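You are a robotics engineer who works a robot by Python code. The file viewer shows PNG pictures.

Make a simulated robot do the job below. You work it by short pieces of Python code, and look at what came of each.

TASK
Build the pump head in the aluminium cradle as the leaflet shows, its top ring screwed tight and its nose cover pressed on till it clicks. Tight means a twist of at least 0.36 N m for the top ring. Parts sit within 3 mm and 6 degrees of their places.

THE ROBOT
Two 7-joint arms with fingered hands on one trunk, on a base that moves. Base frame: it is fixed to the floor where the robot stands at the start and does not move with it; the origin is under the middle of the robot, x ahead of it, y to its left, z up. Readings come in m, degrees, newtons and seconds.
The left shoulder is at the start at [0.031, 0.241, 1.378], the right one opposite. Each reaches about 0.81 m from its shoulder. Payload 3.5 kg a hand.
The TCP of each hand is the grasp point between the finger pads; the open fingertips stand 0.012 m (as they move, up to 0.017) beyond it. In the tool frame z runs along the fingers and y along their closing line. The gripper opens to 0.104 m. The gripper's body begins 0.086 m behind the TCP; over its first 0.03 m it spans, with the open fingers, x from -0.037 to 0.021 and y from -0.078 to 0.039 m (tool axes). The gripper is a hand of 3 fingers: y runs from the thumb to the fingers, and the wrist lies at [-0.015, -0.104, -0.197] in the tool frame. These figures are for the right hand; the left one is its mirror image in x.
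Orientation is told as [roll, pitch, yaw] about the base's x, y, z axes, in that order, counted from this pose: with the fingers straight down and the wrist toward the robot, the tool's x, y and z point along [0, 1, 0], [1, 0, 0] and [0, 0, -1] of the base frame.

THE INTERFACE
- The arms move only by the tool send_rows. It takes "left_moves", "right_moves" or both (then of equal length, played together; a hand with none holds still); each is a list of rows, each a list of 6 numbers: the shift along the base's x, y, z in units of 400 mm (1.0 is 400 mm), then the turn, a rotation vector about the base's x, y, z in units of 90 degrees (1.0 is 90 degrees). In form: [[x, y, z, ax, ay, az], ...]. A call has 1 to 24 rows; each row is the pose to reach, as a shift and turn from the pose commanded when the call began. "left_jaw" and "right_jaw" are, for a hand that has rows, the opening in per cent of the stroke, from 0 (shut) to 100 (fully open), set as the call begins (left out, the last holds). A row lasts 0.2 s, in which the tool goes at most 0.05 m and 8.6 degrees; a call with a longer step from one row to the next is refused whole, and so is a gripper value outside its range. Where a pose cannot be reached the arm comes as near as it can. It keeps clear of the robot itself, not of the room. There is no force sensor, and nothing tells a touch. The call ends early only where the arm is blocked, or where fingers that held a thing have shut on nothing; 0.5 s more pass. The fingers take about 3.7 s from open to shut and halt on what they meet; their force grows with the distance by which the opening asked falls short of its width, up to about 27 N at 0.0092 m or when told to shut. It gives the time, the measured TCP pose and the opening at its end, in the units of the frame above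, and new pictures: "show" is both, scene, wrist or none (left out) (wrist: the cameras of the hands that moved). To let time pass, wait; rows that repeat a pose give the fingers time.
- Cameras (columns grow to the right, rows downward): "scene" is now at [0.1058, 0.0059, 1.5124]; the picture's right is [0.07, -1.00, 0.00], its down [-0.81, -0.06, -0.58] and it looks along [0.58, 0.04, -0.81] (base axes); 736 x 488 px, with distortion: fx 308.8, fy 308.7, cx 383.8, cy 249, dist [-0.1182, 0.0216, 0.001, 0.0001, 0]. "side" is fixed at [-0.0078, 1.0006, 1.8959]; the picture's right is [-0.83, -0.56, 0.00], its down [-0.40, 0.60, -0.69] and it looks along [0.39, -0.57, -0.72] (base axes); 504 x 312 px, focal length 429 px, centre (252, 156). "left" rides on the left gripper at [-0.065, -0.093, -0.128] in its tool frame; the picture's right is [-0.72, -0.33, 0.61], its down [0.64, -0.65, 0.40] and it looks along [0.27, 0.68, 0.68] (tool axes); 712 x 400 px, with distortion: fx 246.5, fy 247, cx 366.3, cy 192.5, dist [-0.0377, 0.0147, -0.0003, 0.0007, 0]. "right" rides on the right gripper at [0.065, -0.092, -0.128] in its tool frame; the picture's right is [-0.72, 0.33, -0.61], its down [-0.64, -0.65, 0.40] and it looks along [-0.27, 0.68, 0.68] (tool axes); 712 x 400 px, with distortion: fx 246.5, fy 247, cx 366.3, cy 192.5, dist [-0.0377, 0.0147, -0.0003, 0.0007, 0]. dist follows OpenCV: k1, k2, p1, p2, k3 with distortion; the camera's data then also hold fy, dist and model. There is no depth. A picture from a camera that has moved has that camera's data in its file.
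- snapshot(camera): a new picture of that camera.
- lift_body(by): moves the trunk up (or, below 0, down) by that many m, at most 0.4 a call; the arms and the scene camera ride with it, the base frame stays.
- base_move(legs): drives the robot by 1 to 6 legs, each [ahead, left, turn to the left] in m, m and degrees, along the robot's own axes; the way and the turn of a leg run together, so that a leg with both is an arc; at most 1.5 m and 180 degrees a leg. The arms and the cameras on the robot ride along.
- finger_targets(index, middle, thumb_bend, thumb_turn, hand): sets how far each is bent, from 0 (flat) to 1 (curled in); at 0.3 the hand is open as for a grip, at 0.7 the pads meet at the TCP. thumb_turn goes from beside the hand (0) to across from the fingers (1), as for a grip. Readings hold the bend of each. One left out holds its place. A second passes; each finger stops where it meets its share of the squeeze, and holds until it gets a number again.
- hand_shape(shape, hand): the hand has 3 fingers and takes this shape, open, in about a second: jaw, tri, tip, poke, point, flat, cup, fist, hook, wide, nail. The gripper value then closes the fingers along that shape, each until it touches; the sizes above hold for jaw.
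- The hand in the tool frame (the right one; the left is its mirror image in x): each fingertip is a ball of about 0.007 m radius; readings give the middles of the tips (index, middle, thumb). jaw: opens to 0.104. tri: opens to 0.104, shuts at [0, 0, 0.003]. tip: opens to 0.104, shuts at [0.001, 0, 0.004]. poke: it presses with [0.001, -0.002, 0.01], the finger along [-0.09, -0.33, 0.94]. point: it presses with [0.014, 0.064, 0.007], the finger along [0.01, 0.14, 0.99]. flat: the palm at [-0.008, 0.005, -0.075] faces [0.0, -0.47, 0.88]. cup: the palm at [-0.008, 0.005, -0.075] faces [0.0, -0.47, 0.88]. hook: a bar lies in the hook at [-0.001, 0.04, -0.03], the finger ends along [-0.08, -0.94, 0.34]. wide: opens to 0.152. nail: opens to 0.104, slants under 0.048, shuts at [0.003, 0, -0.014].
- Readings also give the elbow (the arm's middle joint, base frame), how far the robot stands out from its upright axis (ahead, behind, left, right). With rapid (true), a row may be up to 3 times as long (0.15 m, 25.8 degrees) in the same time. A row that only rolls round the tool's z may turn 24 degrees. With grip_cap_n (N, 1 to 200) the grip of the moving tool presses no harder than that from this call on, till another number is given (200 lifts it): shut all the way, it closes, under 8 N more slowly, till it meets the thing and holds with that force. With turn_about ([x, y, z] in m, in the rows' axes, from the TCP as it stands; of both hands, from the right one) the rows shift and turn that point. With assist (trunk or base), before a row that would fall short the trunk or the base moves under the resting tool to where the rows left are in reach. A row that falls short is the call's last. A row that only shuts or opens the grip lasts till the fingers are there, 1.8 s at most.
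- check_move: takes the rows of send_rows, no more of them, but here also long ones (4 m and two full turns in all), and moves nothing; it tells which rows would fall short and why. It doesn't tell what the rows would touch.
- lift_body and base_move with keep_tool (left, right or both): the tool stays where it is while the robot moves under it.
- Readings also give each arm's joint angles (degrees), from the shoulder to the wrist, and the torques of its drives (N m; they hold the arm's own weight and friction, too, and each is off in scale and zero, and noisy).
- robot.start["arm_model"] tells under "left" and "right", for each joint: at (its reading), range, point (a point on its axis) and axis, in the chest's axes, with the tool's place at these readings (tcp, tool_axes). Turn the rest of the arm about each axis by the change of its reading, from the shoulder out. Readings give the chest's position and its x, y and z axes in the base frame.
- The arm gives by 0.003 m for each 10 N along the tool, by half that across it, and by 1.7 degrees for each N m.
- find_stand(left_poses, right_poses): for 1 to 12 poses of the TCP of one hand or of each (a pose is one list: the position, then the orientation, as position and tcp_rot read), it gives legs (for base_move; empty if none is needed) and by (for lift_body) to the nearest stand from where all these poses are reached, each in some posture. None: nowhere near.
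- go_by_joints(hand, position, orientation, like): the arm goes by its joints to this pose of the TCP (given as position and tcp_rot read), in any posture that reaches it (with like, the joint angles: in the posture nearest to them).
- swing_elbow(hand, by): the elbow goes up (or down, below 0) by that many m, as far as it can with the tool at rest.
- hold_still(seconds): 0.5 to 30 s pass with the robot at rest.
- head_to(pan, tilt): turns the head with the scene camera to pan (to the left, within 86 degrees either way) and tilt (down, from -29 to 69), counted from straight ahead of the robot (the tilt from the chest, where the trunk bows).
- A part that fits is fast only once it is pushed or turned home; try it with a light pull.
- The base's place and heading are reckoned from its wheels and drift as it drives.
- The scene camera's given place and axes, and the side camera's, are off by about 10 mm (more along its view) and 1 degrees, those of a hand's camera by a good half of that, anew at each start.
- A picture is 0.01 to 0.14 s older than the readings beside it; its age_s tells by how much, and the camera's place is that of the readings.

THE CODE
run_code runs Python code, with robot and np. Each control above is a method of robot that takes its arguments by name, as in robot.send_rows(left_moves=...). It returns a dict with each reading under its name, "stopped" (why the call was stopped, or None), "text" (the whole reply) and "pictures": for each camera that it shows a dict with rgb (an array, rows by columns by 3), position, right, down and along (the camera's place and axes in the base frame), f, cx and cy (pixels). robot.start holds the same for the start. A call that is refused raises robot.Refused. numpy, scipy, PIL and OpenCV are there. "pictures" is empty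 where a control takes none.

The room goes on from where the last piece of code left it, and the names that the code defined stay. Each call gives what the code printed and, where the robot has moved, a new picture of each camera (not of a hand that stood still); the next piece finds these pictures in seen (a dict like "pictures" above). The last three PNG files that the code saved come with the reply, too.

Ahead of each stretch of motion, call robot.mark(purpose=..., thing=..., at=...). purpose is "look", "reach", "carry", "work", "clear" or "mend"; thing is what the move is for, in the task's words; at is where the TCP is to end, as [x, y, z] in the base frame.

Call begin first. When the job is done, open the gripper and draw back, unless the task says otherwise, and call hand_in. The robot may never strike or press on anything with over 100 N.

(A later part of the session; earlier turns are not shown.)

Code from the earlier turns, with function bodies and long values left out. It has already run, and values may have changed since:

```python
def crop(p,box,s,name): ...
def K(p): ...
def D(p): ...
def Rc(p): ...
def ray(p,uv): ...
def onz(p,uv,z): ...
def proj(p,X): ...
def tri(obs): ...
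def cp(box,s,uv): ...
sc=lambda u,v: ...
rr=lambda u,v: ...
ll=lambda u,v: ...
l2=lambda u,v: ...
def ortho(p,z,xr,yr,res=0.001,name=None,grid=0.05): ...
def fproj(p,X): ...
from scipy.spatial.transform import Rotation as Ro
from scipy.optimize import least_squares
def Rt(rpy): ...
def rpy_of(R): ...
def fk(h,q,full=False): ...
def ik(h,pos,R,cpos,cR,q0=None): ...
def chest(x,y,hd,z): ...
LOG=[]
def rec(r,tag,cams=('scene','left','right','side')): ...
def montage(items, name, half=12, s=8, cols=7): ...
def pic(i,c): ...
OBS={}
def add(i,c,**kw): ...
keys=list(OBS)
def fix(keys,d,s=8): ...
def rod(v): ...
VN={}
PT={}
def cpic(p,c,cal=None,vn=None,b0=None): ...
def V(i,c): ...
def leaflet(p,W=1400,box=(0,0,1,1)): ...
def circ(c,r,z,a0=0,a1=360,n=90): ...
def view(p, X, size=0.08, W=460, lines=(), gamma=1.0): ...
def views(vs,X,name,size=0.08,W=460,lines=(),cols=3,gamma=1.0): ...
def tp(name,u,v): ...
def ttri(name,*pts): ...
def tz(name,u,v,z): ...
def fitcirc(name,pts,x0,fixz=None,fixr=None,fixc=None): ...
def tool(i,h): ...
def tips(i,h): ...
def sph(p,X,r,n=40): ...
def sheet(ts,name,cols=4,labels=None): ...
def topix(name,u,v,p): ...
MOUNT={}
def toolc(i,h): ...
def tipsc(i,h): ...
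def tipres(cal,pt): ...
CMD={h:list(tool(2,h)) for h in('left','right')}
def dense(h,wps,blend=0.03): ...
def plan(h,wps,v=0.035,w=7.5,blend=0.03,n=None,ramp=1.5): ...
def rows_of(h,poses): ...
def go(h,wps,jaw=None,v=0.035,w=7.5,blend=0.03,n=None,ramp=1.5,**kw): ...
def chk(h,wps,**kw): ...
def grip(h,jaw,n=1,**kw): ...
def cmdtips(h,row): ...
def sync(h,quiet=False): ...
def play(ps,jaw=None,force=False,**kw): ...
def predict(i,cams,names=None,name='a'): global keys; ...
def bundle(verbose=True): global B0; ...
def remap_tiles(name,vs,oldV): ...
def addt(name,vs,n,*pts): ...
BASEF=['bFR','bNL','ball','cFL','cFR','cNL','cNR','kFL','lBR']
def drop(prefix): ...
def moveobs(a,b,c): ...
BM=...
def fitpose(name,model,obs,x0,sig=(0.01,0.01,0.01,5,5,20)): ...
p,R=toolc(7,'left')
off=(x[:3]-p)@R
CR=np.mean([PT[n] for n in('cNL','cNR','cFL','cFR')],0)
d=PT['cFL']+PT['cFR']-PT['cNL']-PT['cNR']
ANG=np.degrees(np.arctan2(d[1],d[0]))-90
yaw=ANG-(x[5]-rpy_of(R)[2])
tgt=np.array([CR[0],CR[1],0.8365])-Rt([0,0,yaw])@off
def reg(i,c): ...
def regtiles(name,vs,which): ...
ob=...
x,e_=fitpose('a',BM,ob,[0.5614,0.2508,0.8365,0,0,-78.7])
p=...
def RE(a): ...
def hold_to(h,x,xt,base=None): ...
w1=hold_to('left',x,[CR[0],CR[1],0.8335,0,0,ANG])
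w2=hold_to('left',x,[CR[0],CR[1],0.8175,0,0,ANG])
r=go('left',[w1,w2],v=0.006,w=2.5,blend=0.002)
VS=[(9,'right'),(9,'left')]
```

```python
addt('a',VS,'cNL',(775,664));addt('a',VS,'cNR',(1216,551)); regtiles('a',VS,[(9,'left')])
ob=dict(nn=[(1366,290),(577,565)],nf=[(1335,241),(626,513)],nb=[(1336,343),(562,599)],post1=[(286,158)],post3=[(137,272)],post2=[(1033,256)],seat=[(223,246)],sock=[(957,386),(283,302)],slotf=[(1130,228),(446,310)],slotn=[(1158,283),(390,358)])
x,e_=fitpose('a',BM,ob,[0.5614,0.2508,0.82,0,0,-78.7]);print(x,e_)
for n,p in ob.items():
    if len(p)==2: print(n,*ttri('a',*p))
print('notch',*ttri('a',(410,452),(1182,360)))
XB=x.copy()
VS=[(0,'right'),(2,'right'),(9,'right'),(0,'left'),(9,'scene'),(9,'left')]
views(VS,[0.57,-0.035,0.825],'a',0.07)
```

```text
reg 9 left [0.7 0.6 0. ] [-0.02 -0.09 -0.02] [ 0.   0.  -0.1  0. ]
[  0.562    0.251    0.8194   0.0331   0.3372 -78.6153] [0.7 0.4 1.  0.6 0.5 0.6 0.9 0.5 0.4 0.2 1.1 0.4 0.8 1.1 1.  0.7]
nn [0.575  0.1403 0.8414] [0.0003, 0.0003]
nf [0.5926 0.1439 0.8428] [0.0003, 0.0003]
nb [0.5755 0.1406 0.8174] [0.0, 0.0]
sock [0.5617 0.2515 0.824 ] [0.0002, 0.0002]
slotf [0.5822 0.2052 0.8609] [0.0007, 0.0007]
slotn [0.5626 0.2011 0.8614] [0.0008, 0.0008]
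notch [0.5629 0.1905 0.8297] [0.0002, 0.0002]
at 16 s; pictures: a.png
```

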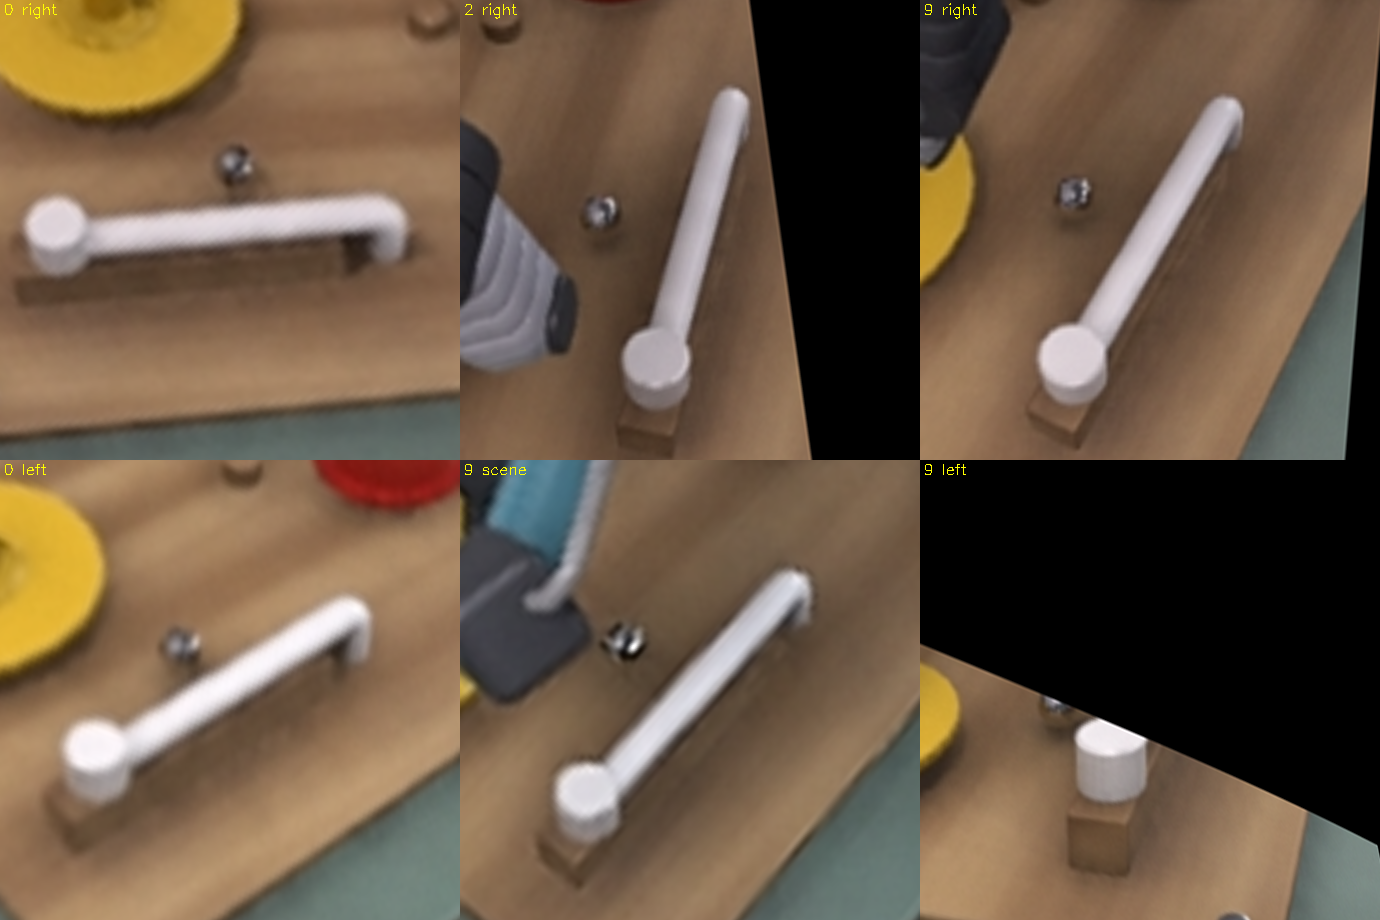

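```python
TH,e1=ttri('a',(57,222),(656,358),(1071,353),(94,745),(586,791)); print(TH,e1)
print(*fitcirc('a',[(621,358),(691,358),(656,326),(656,389),(1037,353),(1106,353),(1071,323),(1071,384),(1075,737),(1146,737),(1111,755)],[0.558,0.014,0.84,0.0095]))
print(*fitcirc('a',[(656,409),(1072,405),(1111,801),(1078,783),(1145,783)],[0.558,0.014,0.82,0.0095],fixc=TH[:2]))
TE,e2=ttri('a',(389,214),(731,106),(1224,114),(351,615),(792,587)); print(TE,e2)
def tcp_for(X,yaw,off): return np.array(X)-Rt([0,0,yaw])@np.array(off)
tr=tcp_for([TH[0],TH[1],0.86],35,[-0.0018,0.001,0])
robot.mark(purpose='clear',thing='blue pump body',at=[0.545,0.405,0.93])
p0,R0l=CMD['left']
r=go('left',[(p0+[0,0,0.002],None)],jaw=78,n=2)
robot.mark(purpose='reach',thing='white tube',at=[float(tr[0]),float(tr[1]),0.838])
pl=plan('left',[(p0+[0,0,0.06],-20),([0.545,0.405,0.93],-35)],blend=0.03)
pr=plan('right',[([0.572,0.025,0.91],28),(tr,35)],n=len(pl))
r=play({'left':pl,'right':pr},{'right':34})
e=rec(r,'overtube')
predict(-1,['left','right'],BASEF,name='b')
```

```text
[0.5574 0.015  0.8404] [0.0004, 0.0003, 0.0005, 0.0004, 0.0005]
[0.5581 0.014  0.8383 0.0093] [-0.1  0.6  0.1  0.3  0.1  0.  -0.3 -0.6  0.2 -0.4  0. ]
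[0.5574 0.015  0.8248 0.0087] [-0.4  0.   0.2  0.6 -0.3  0.   0. ]
[ 0.577  -0.0823  0.8277] [0.0012, 0.0004, 0.0006, 0.0004, 0.0007]
left t 16.9 n 2 [0.5608, 0.2513, 0.855] [-4.1, -1.9, -20.1] err [ 0.7  1.2  1.3 -0.1  0.  -0.1] w 0.1074 
   tips [[-0.0071, 0.0625, 0.0], [0.0105, 0.0588, 0.0027], [0.0008, -0.064, 0.0005]] 
   q [19.8, 23.1, -50.5, 115.8, 12.8, -69.3, 29.0] tq [7.02, 0.3, 3.27, 3.8, -0.15, 0.63, 0.08]
STOP None ["left joints allow a turn about the tool's z of: [220.0, -60.0]"]
left t 19.0 n 8 [0.5444, 0.4043, 0.9292] [-0.2, -0.2, -34.7] err [-0.6 -0.7 -0.8 -0.3 -0.   0.3] w 0.1184 
   tips [[-0.0063, 0.0649, -0.0025], [0.011, 0.0667, 0.0002], [0.0002, -0.0674, -0.002]] 
   q [22.3, 51.2, -33.4, 125.8, 51.2, -65.7, 4.2] tq [8.13, 4.96, 5.06, 2.34, 0.03, 0.56, 0.09]
right t 19.0 n 8 [0.5559, 0.0174, 0.8594] [0.3, 0.3, 35.4] err [ 0.4  1.5 -0.6  0.1  0.4  0.4] w 0.035 
   tips [[0.006, 0.0249, 0.0038], [-0.0111, 0.0247, 0.0031], [0.0004, -0.0259, 0.0027]] 
   q [-10.9, 28.9, -13.4, 132.0, 21.2, -70.1, 4.9] tq [1.87, 3.63, 1.48, 5.26, -0.07, 0.66, 0.12]
STOP None ["left joints allow a turn about the tool's z of: [200.0, -100.0]", "right joints allow a turn about the tool's z of: [50.0, -260.0]"]
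at 19 s; pictures: scene, right, left, side, b.png
```

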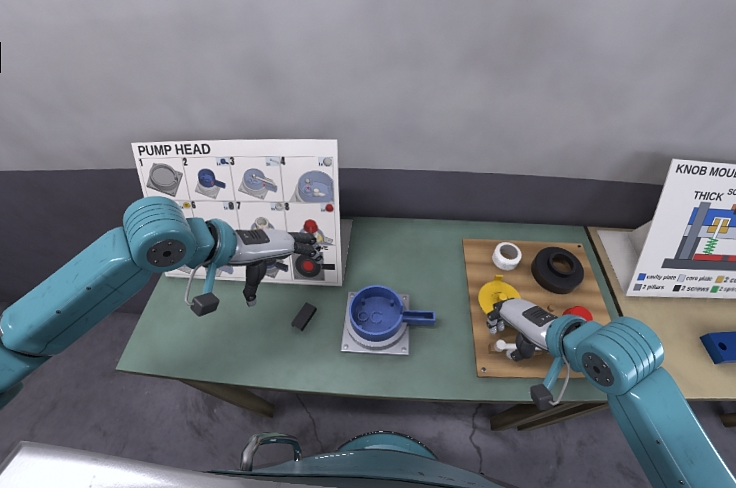

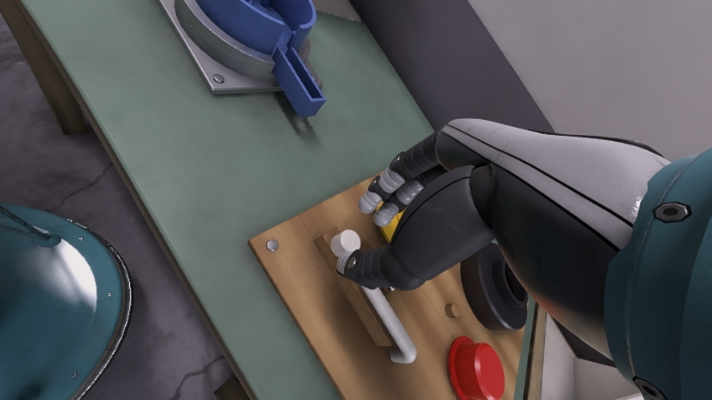

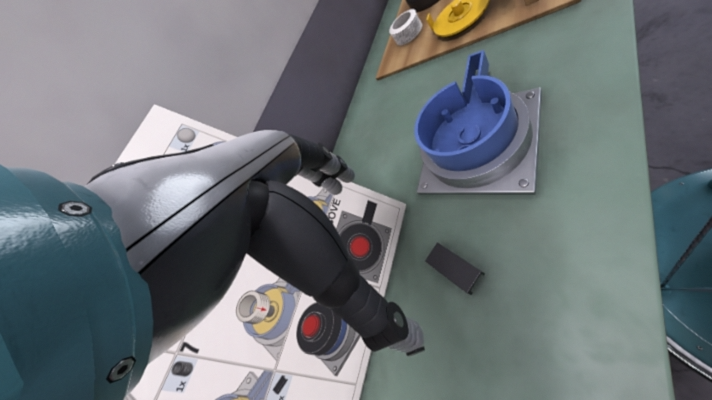

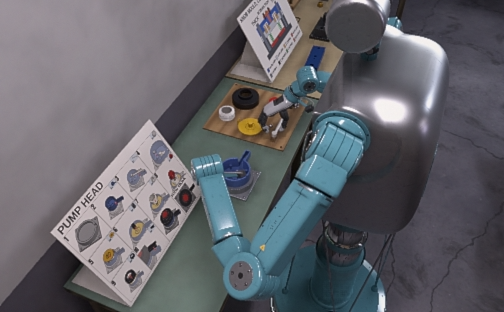

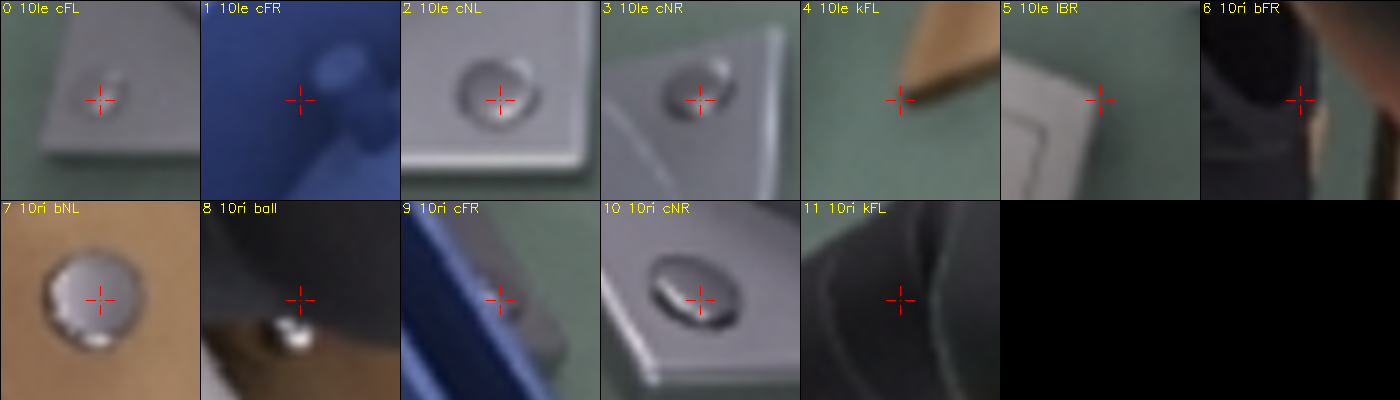

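```python
fix(keys,{0:(1,-8),1:None,2:(-2,-6),3:(-1,-10),4:(-2,-2),5:(2,-9),6:None,7:(-7,0),8:None,9:None,10:(-5,-7),11:None})
bundle()
def same(i,j,*cams):
    for c in cams: VN[(i,c)]=VN[(j,c)]
same(10,6,'scene');same(9,6,'right','scene')
VS=[(10,'right'),(9,'right'),(10,'scene'),(9,'left')]
views(VS,[0.565,-0.025,0.83],'a',0.065,W=640,cols=2,lines=[circ(TH,0.009,0.8395,n=30)])
```

```text
big (0, 'right', 'kFL') [-0.8569  0.1715]
  big (0, 'scene', 'cNL') [-0.5535  0.6138]
  big (2, 'right', 'lBR') [-0.8583 -0.0815]
cost 89.73401730578581 231 cradle [0.5607 0.2505 0.8076]
left [-0.1  0.7 -5.7] [-0.3   0.22 -0.22] +- [0.5 0.6 0.9] [0.11 0.09 0.09]
right [-0.9  6.  -3.2] [-0.02  0.04  0.16] +- [0.6 0.6 1. ] [0.12 0.12 0.1 ]
scene [ 9.8  4.3 18.7] [ 0.54 -0.22  0.34] +- [1.1 1.5 1.1] [0.15 0.11 0.1 ]
side [-0.5  2.4 17. ] [0.26 0.2  0.5 ] +- [4.1 3.4 3.3] [0.16 0.19 0.18]
bFR [ 0.8586 -0.1765  0.8086] [1.7 1.2 1.1]
bNL [0.5139 0.0349 0.8085] [0.8 0.5 1.1]
ball [ 0.5996 -0.0339  0.8174] [1.  0.7 1.3]
cFL [0.6039 0.3152 0.8076] [0.7 0.5 1. ]
cFR [0.6254 0.2073 0.8076] [0.8 0.5 1. ]
cNL [0.4961 0.2937 0.8076] [0.7 0.5 1. ]
cNR [0.5176 0.1857 0.8077] [0.7 0.5 1. ]
kFL [0.8132 0.1065 0.8055] [1.1 0.7 1.2]
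lBL [0.5387 0.7567 0.8046] [1.2 1.4 1.1]
lBR [0.621  0.3437 0.8044] [0.8 0.5 1. ]
lTL [0.6875 0.7872 1.0643] [1.4 1.5 1. ]
lTR [0.7697 0.3735 1.0642] [1.  0.7 0.9]
at 19 s; pictures: a.png
```

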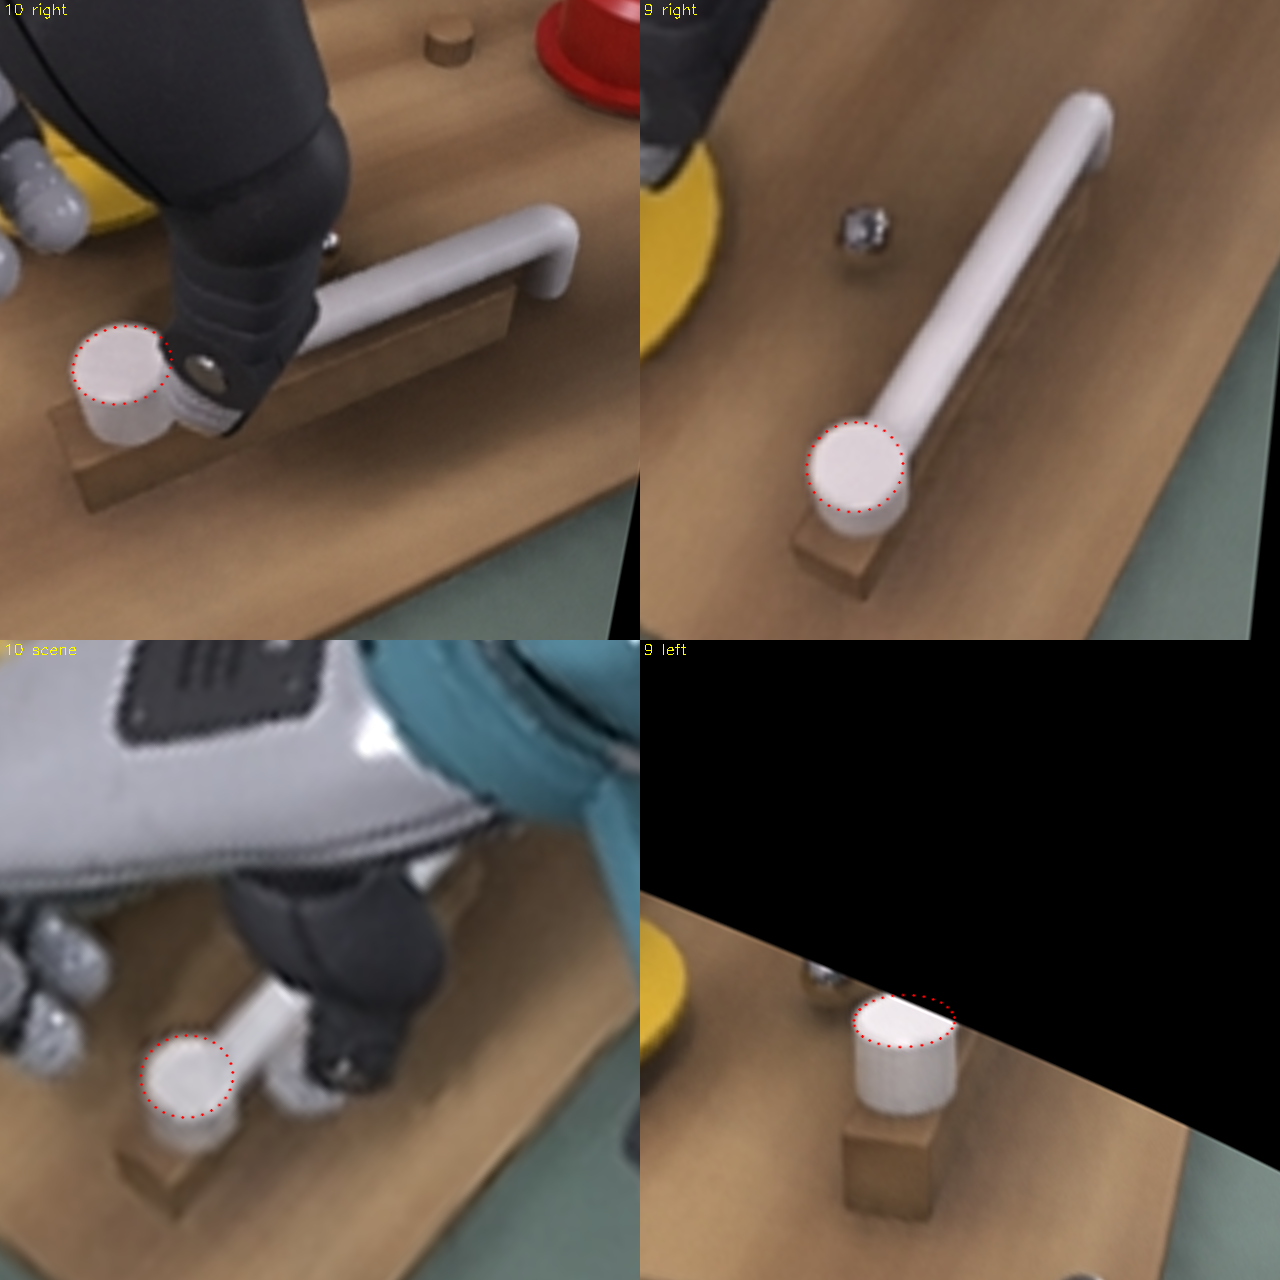

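```python
def toolv(i,h):
    if i<0:i+=len(LOG)
    p=cpic(pic(i,h),h,np.zeros(6),VN.get((i,h))); R=Ro.from_matrix(Rc(p)@MOUNT[h][1].T).as_matrix(); return p['position']-R@MOUNT[h][0],R
def bias(i,h):
    p,R=toolv(i,h); b=np.r_[(p-CMD[h][0])*1000,np.degrees(Ro.from_matrix(R@CMD[h][1].T).as_rotvec())]; print('seen-cmd',h,b.round(2)); return b
bias(10,'right');bias(10,'left')
print('elbow',*ttri('a',(549,233),(1086,116)),'spout end',tz('a',547,285,0.812))
robot.mark(purpose='reach',thing='white tube',at=[float(tr[0]),float(tr[1]),0.837])
r=go('right',[([tr[0]-0.0002,tr[1]-0.0003,0.837],35)],v=0.012,jaw=28)
r=grip('right',0,grip_cap_n=14)
e=rec(r,'tubegrip'); same(11,6,'scene');same(11,10,'left')
VS=[(11,'right'),(11,'scene')]
views(VS,[0.565,-0.025,0.83],'a',0.075,W=640,cols=2,lines=[circ(TH,0.009,0.8395,n=30),TE])
```

```text
seen-cmd right [ 1.07 -0.24 -1.62  0.1   0.34  0.36]
seen-cmd left [ 0.17  0.88  1.28 -0.24 -0.13  0.21]
elbow [ 0.5758 -0.081   0.8291] [0.0005, 0.0005] spout end [ 0.5747 -0.0829  0.812 ]
right t 20.1 n 4 [0.556, 0.0156, 0.8362] [0.3, 0.3, 35.3] err [ 0.7 -0.  -0.8  0.1  0.4  0.3] w 0.0269 
   tips [[0.0065, 0.0206, 0.0044], [-0.0109, 0.0213, 0.0043], [-0.0002, -0.0217, 0.0027]] 
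   q [-12.0, 28.4, -14.2, 128.2, 20.2, -65.5, 3.8] tq [1.71, 4.46, 1.62, 5.42, -0.04, 0.73, 0.03]
STOP None ["right joints allow a turn about the tool's z of: [50.0, -260.0]"]
right t 21.7 n 1 [0.5561, 0.0161, 0.8375] [0.3, 0.3, 35.3] err [0.8 0.5 0.5 0.1 0.4 0.3] w 0.0078 
   tips [[0.0062, 0.0106, 0.0049], [-0.011, 0.0099, 0.004], [0.0003, -0.0138, 0.0026]] 
   q [-12.0, 28.4, -14.2, 128.3, 20.2, -65.6, 3.8] tq [1.41, 3.99, 1.33, 4.64, 0.01, 0.34, 0.04]
STOP None ["right joints allow a turn about the tool's z of: [50.0, -260.0]"]
at 22 s; pictures: scene, right, side, a.png
```

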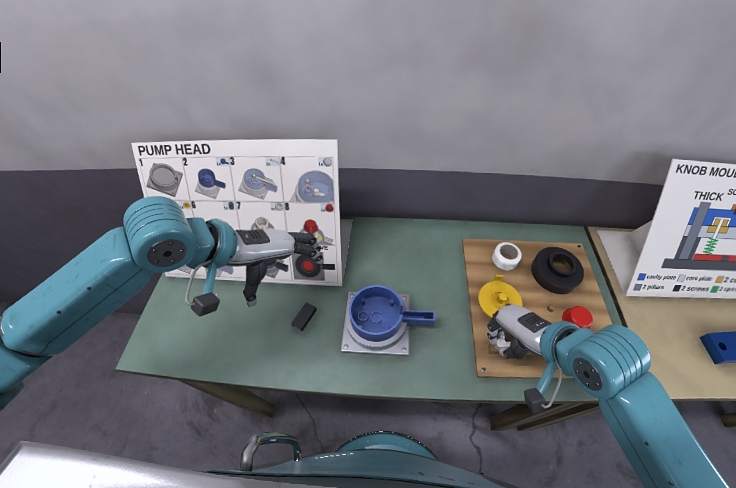

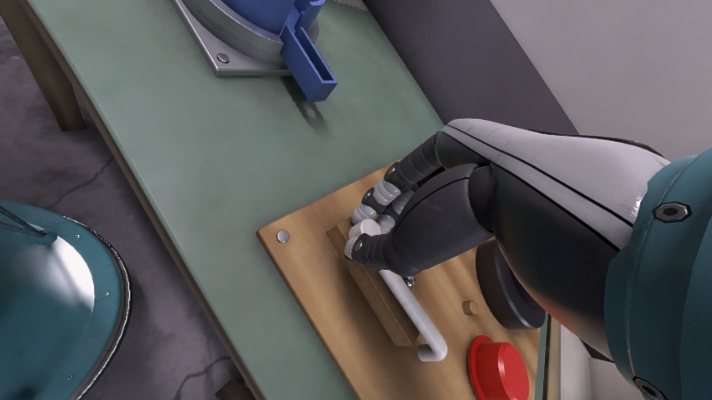

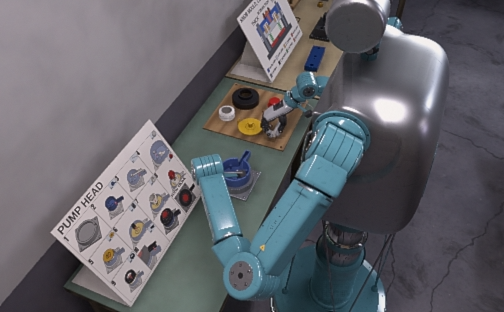

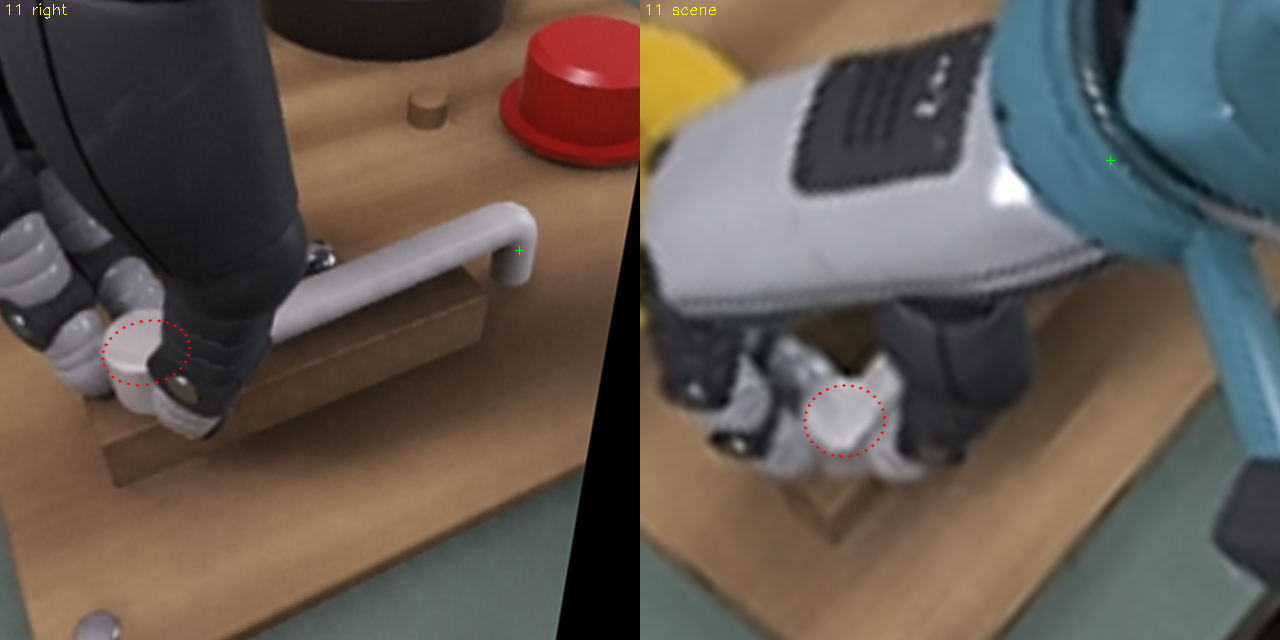

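```python
CR=np.mean([PT[n] for n in('cNL','cNR','cFL','cFR')],0)
XB[:3]+=[-0.0007,-0.0003,0.0006]
t2=tcp_for([XB[0],XB[1],0.876],35,[-0.0018,0.002,0])
robot.mark(purpose='carry',thing='white tube',at=[float(t2[0]),float(t2[1]),0.836])
p0=CMD['right'][0]
r=go('right',[(p0+[0,0,0.06],35),(t2+[0,-0.005,0.022],35),(t2,35)],v=0.03,blend=0.03)
e=rec(r,'tubeover'); same(12,6,'scene');same(12,10,'left')
predict(-1,['right'],BASEF,name='b')
VS=[(12,'right'),(12,'left')]
views(VS,[0.568,0.215,0.85],'a',0.085,W=700,cols=2)
```

```text
right t 24.6 n 12 [0.5587, 0.2519, 0.8769] [0.3, 0.3, 35.4] err [0.1 0.8 0.9 0.1 0.4 0.4] w 0.0071 
   tips [[0.006, 0.0113, 0.0043], [-0.0117, 0.0106, 0.0031], [0.0003, -0.0138, 0.0026]] 
   q [22.9, 6.7, -55.0, 110.3, -0.6, -83.6, 33.5] tq [4.91, -4.25, 1.75, 5.24, -0.41, 0.71, 0.06]
STOP None ["right joints allow a turn about the tool's z of: [30.0, -210.0]"]
at 25 s; pictures: scene, right, side, b.png, a.png
```

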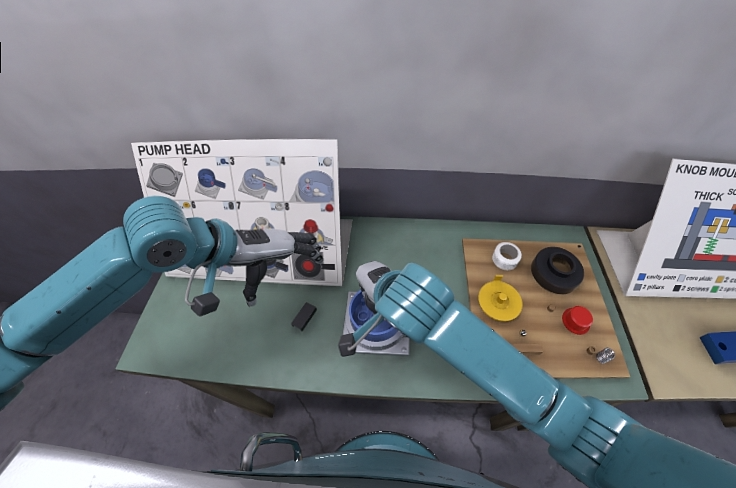

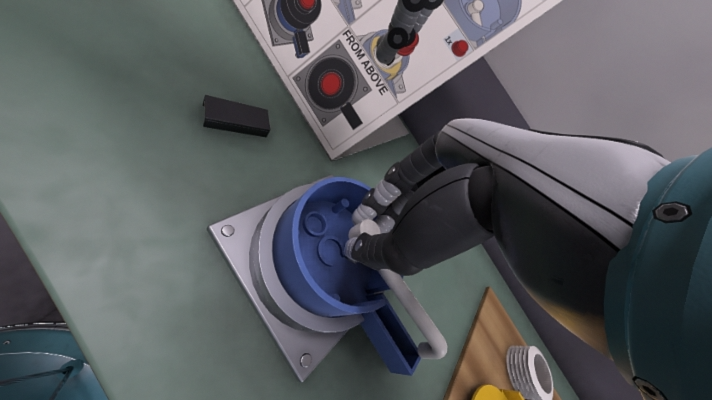

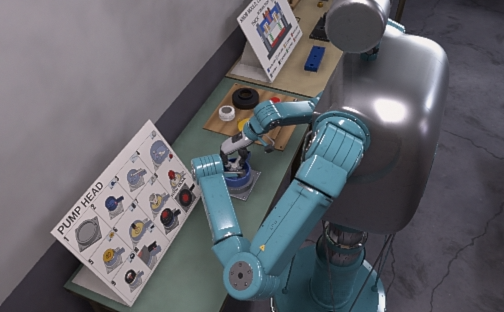

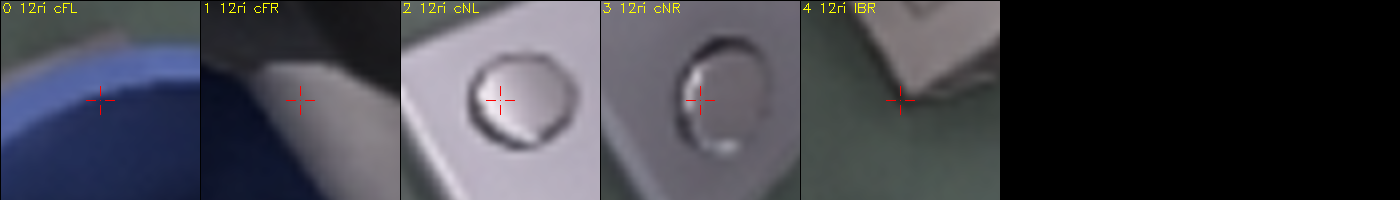

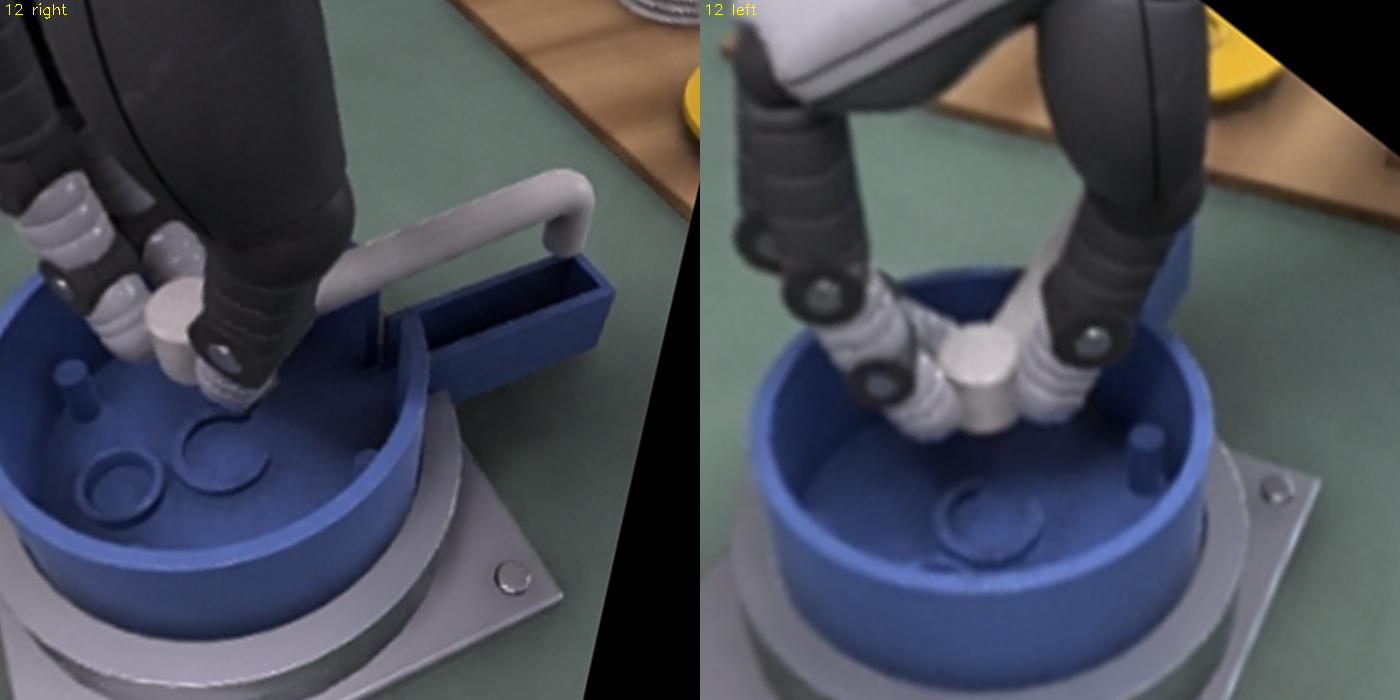

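```python
fix(keys,{0:None,1:None,2:(22,1),3:(24,-4),4:(7,-4)})
addt('a',VS,'B_sock',(220,450),(990,520)); addt('a',VS,'B_seat',(120,484)); addt('a',VS,'B_post1',(71,373));addt('a',VS,'B_post4',(1147,437));addt('a',VS,'B_nn',(616,290));addt('a',VS,'B_nb',(597,347))
regtiles('a',VS,[(12,'right')]); bias(12,'right')
x,e_=fitpose('a',BM,dict(sock=[(220,450),(990,520)],seat=[(120,484)],post1=[(71,373)],post4=[(1147,437)],nn=[(616,290)],nb=[(597,347)]),XB,(0.01,0.01,0.01,.2,.2,5));print('body',x,e_)
print('sock',*ttri('a',(220,450),(990,520)))
print('head',*fitcirc('a',[(145,312),(187,276),(175,340),(157,288),(940,352),(1019,352),(979,323),(979,381)],[0.56,0.25,0.88,0.009]))
print('headbot',*fitcirc('a',[(185,384),(160,366),(982,434),(1010,424)],[0.56,0.25,0.865,0.009],fixr=0.009))
p,R=toolv(12,'right')
for n,pts in dict(dip=[(60,284),(880,383)],thumbj=[(222,357),(1092,342)]).items(): X,e_=ttri('a',*pts); print(n,(X-p)@R,e_)
def ontool(name,u,v,xt,pose):
    o,d=ray(*tp(name,u,v)); p,R=pose; o=(o-p)@R; d=d@R; return o+d*(xt-o[0])/d[0]
for uv in [(783,295),(745,130),(830,355),(850,395),(920,443)]: print('index outline',ontool('a',*uv,0.008,(p,R)))
for uv in [(735,240)]: print('mid outline',ontool('a',*uv,-0.013,(p,R)))
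for uv in [(1075,420),(1133,345),(1175,240),(1205,200),(1208,100)]: print('thumb outline',ontool('a',*uv,0.0,(p,R)))
TM=dict(top=(0,0,0.0155),elbow=(0.0978,0,0.005),spout=(0.099,0,-0.012))
xt,e_=fitpose('a',TM,dict(top=[(187,308),(979,352)],elbow=[(566,195)],spout=[(564,243)]),[0.56,0.25,0.865,0,-3,-78],(0.01,0.01,0.01,5,5,5));print(xt,e_)
def tubelines(x):
    R=RE(x[3:]); T=lambda Q:np.array(Q)@R.T+x[:3]
    return [T(circ((0,0),0.009,0.0155,n=30)),T(circ((0,0),0.009,0,n=30)),T([(0,0,0.005),(0.0978,0,0.005),(0.099,0,-0.012)])]
views(VS+[(12,'side')],[0.568,0.215,0.865],'c',0.06,W=700,cols=2,lines=tubelines(xt))
```

```text
reg 12 right [-1.3  0.6 -0.7] [-0.1  -0.01  0.2 ] [-0.3 -0.1 -0.1 -0.1  0.4  0.3]
seen-cmd right [ 0.54 -0.08 -1.18  0.13  0.39  0.07]
body [  0.5602   0.2504   0.8211   0.027    0.3277 -78.8171] [0.3 1.1 0.5 0.6 0.2 0.5 0.2]
sock [0.5594 0.2507 0.8271] [0.0006, 0.0006]
head [0.5602 0.2509 0.8799 0.0087] [-0.3  0.8 -0.5  0.4 -0.9 -0.  -0.3  1. ]
headbot [0.562  0.2499 0.8621 0.009 ] [-0.9  0.4  0.2  0.6  0. ]
dip [ 0.015   0.0192 -0.0109] [0.001, 0.001]
thumbj [ 0.0097 -0.0226 -0.0172] [0.0006, 0.0006]
index outline [ 0.008   0.037  -0.0261]
index outline [ 0.008   0.0386 -0.0632]
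index outline [ 0.008   0.0297 -0.0107]
index outline [0.008  0.0268 0.0003]
index outline [0.008  0.0133 0.0141]
mid outline [-0.013   0.0511 -0.0235]
thumb outline [ 0.     -0.0198  0.0145]
thumb outline [ 0.     -0.0315 -0.0074]
thumb outline [ 0.     -0.0386 -0.0344]
thumb outline [ 0.     -0.0437 -0.0438]
thumb outline [-0.     -0.0426 -0.0653]
[  0.5593   0.2503   0.8642  -3.581   -1.4008 -75.7883] [0.5 0.4 0.6 0.5]
at 25 s; pictures: c.png
```

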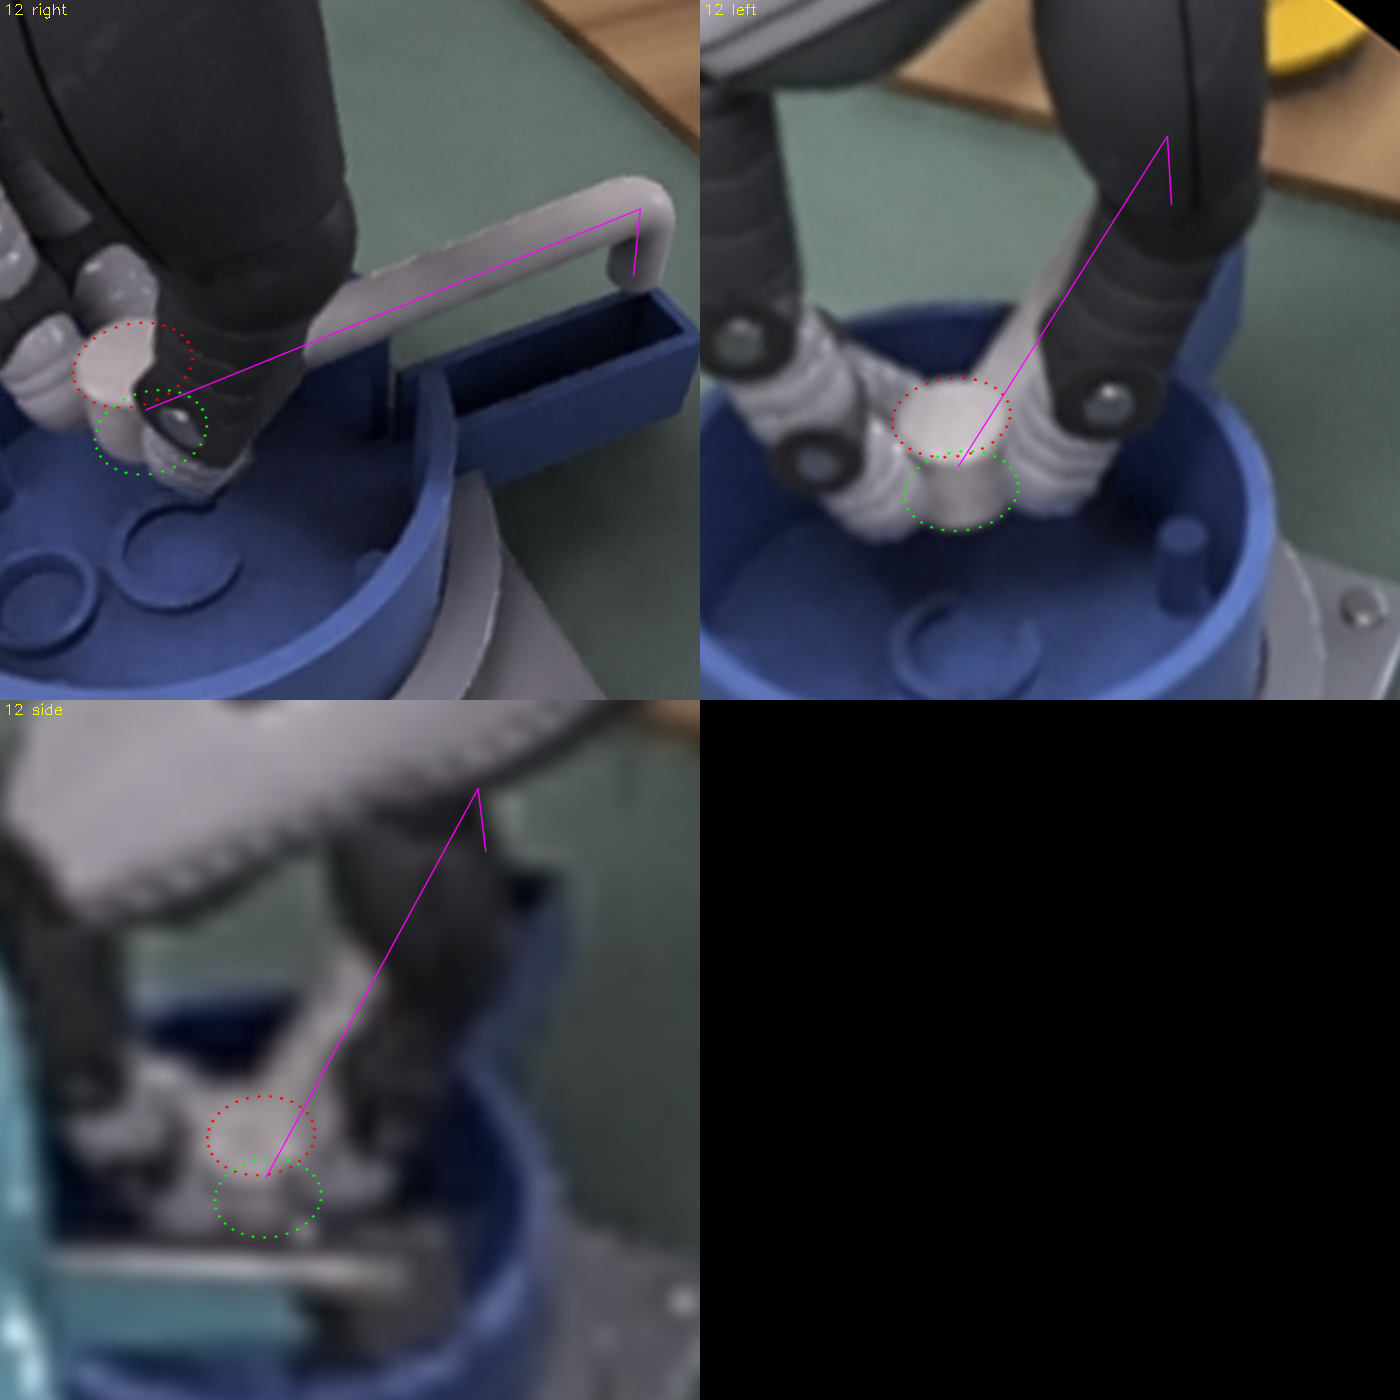

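```python
XB=np.array([0.5603,0.2505,0.8205,0,0,-78.8])
xt[0]+=0.0004
w1=hold_to('right',xt,[XB[0]+0.0003,XB[1],0.859,6.4,0,-79.2]); w2=hold_to('right',xt,[XB[0]+0.0003,XB[1],0.846,6.4,0,-79.2]); print(w1[0],w2[0],rpy_of(w2[1]))
robot.mark(purpose='carry',thing='white tube',at=(w2[0]-[0,0,0.018]).tolist())
r=go('right',[w1,w2],v=0.007,w=4,blend=0.002)
e=rec(r,'tubehalf'); same(13,6,'scene');same(13,10,'left')
predict(-1,['right'],['cNL','cNR','lBR'],name='b')
VS=[(13,'right'),(13,'left')]
views(VS,[0.568,0.21,0.845],'a',0.075,W=700,cols=2)
```

```text
[0.5576 0.2507 0.8705] [0.5576 0.2507 0.8575] [-2.2687 -9.8217 31.9056]
right t 26.4 n 7 [0.5583, 0.2504, 0.8583] [-2.5, -9.7, 32.1] err [ 0.7 -0.3  0.8 -0.3 -0.   0.2] w 0.0072 
   tips [[0.0046, 0.0111, 0.0035], [-0.0132, 0.0102, 0.0028], [0.0003, -0.0138, 0.0026]] 
   q [17.0, 9.2, -59.4, 110.4, -16.3, -73.7, 40.7] tq [3.99, -4.17, 1.32, 4.96, -0.7, 0.74, 0.17]
STOP None ["right joints allow a turn about the tool's z of: [30.0, -240.0]"]
at 26 s; pictures: scene, right, side, b.png, a.png
```

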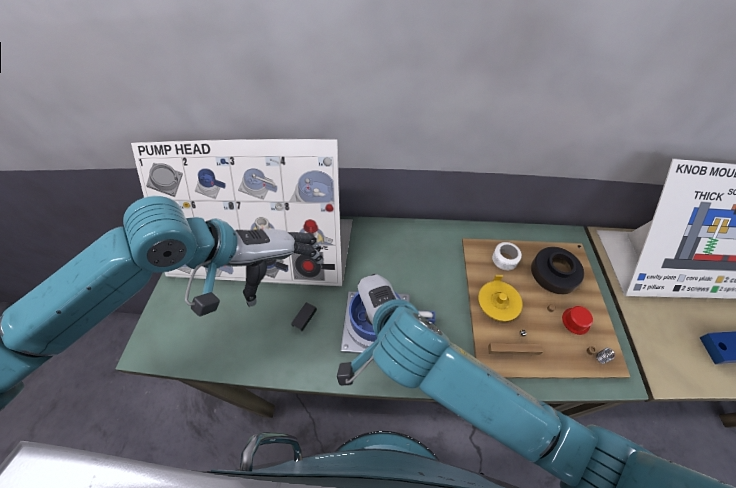

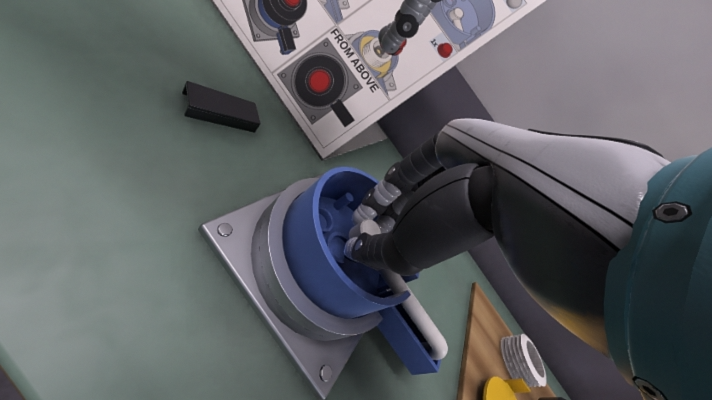

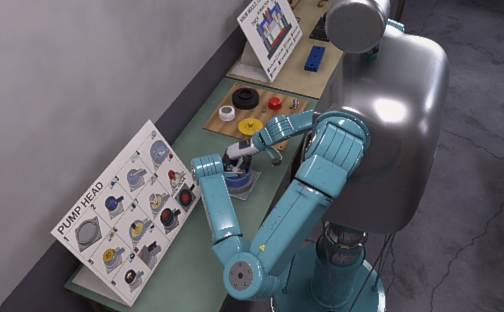

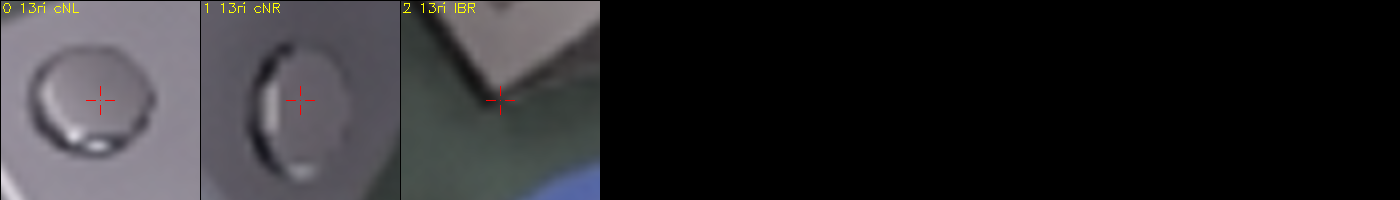

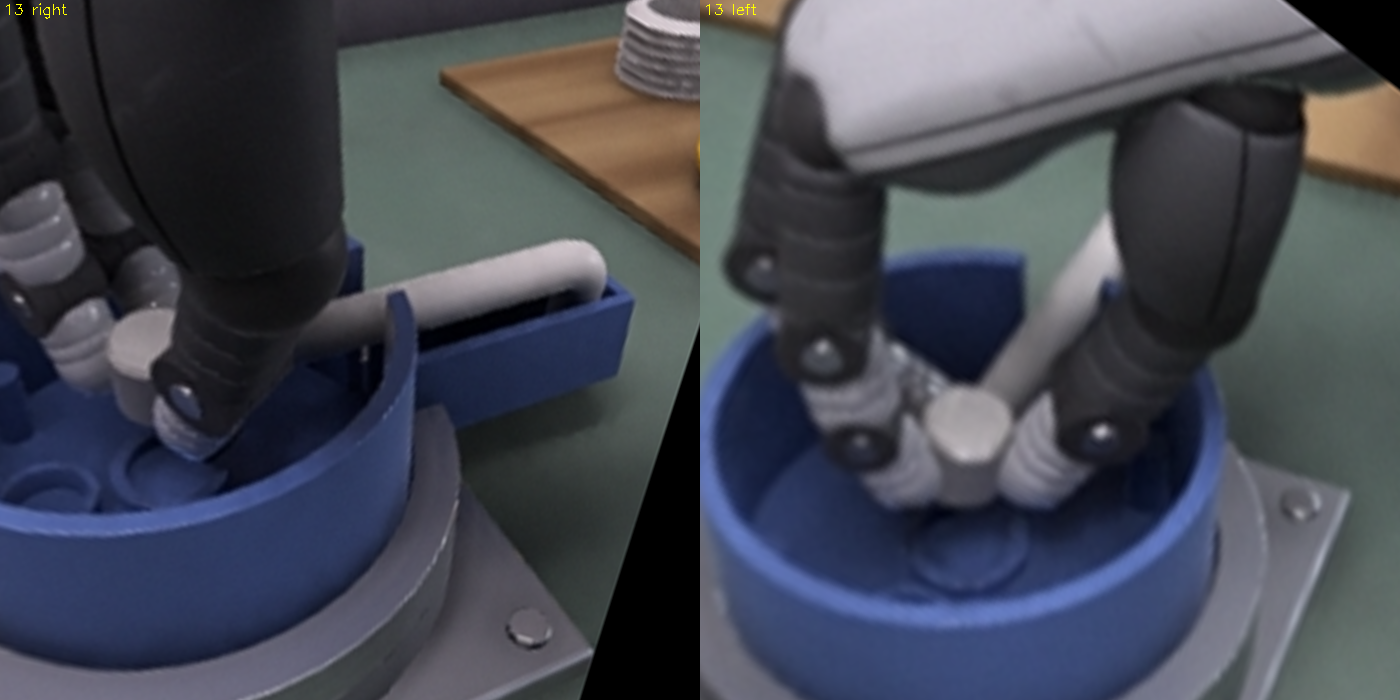

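```python
fix(keys,{0:(-8,1),1:(-2,10),2:(-3,-4)})
regtiles('a',VS,[(13,'right')]); bias(13,'right')
print('sock',*ttri('a',(168,473),(967,547)))
print('head',*fitcirc('a',[(106,345),(153,307),(140,377),(120,319),(924,425),(1013,425),(968,387),(968,463)],[0.56,0.25,0.86,0.009]))
print('headbot',*fitcirc('a',[(148,427),(120,410),(968,506),(945,497),(992,497)],[0.56,0.25,0.845,0.009],fixr=0.009))
x2,e_=fitpose('a',TM,dict(top=[(153,342),(968,425)],elbow=[(577,268)]),[0.56,0.25,0.846,6,0,-79],(0.01,0.01,0.01,2,1,1));print(x2,e_)
views(VS,[0.568,0.21,0.845],'c',0.075,W=700,cols=2,lines=tubelines(x2)+[circ(XB,0.0117,0.826,n=30)])
```

```text
reg 13 right [ 0.9  0.2 -0.7] [-0.03  0.04  0.01] [-0.1  0.   0.  -0.1  0.1  0.2]
seen-cmd right [ 0.42 -0.06 -1.4  -0.16 -0.07  0.19]
sock [0.5587 0.2517 0.8267] [0.0003, 0.0003]
head [0.5576 0.2505 0.8622 0.0095] [-1.5  1.6  0.5  0.5 -1.2 -1.  -0.6  1.7]
headbot [0.5589 0.2495 0.8474 0.009 ] [-0.3 -0.1  0.8 -0.4 -0.1 -0. ]
[  0.5595   0.2506   0.8459   5.9726  -0.1543 -79.0893] [0.5 0.6 0. ]
at 26 s; pictures: c.png
```

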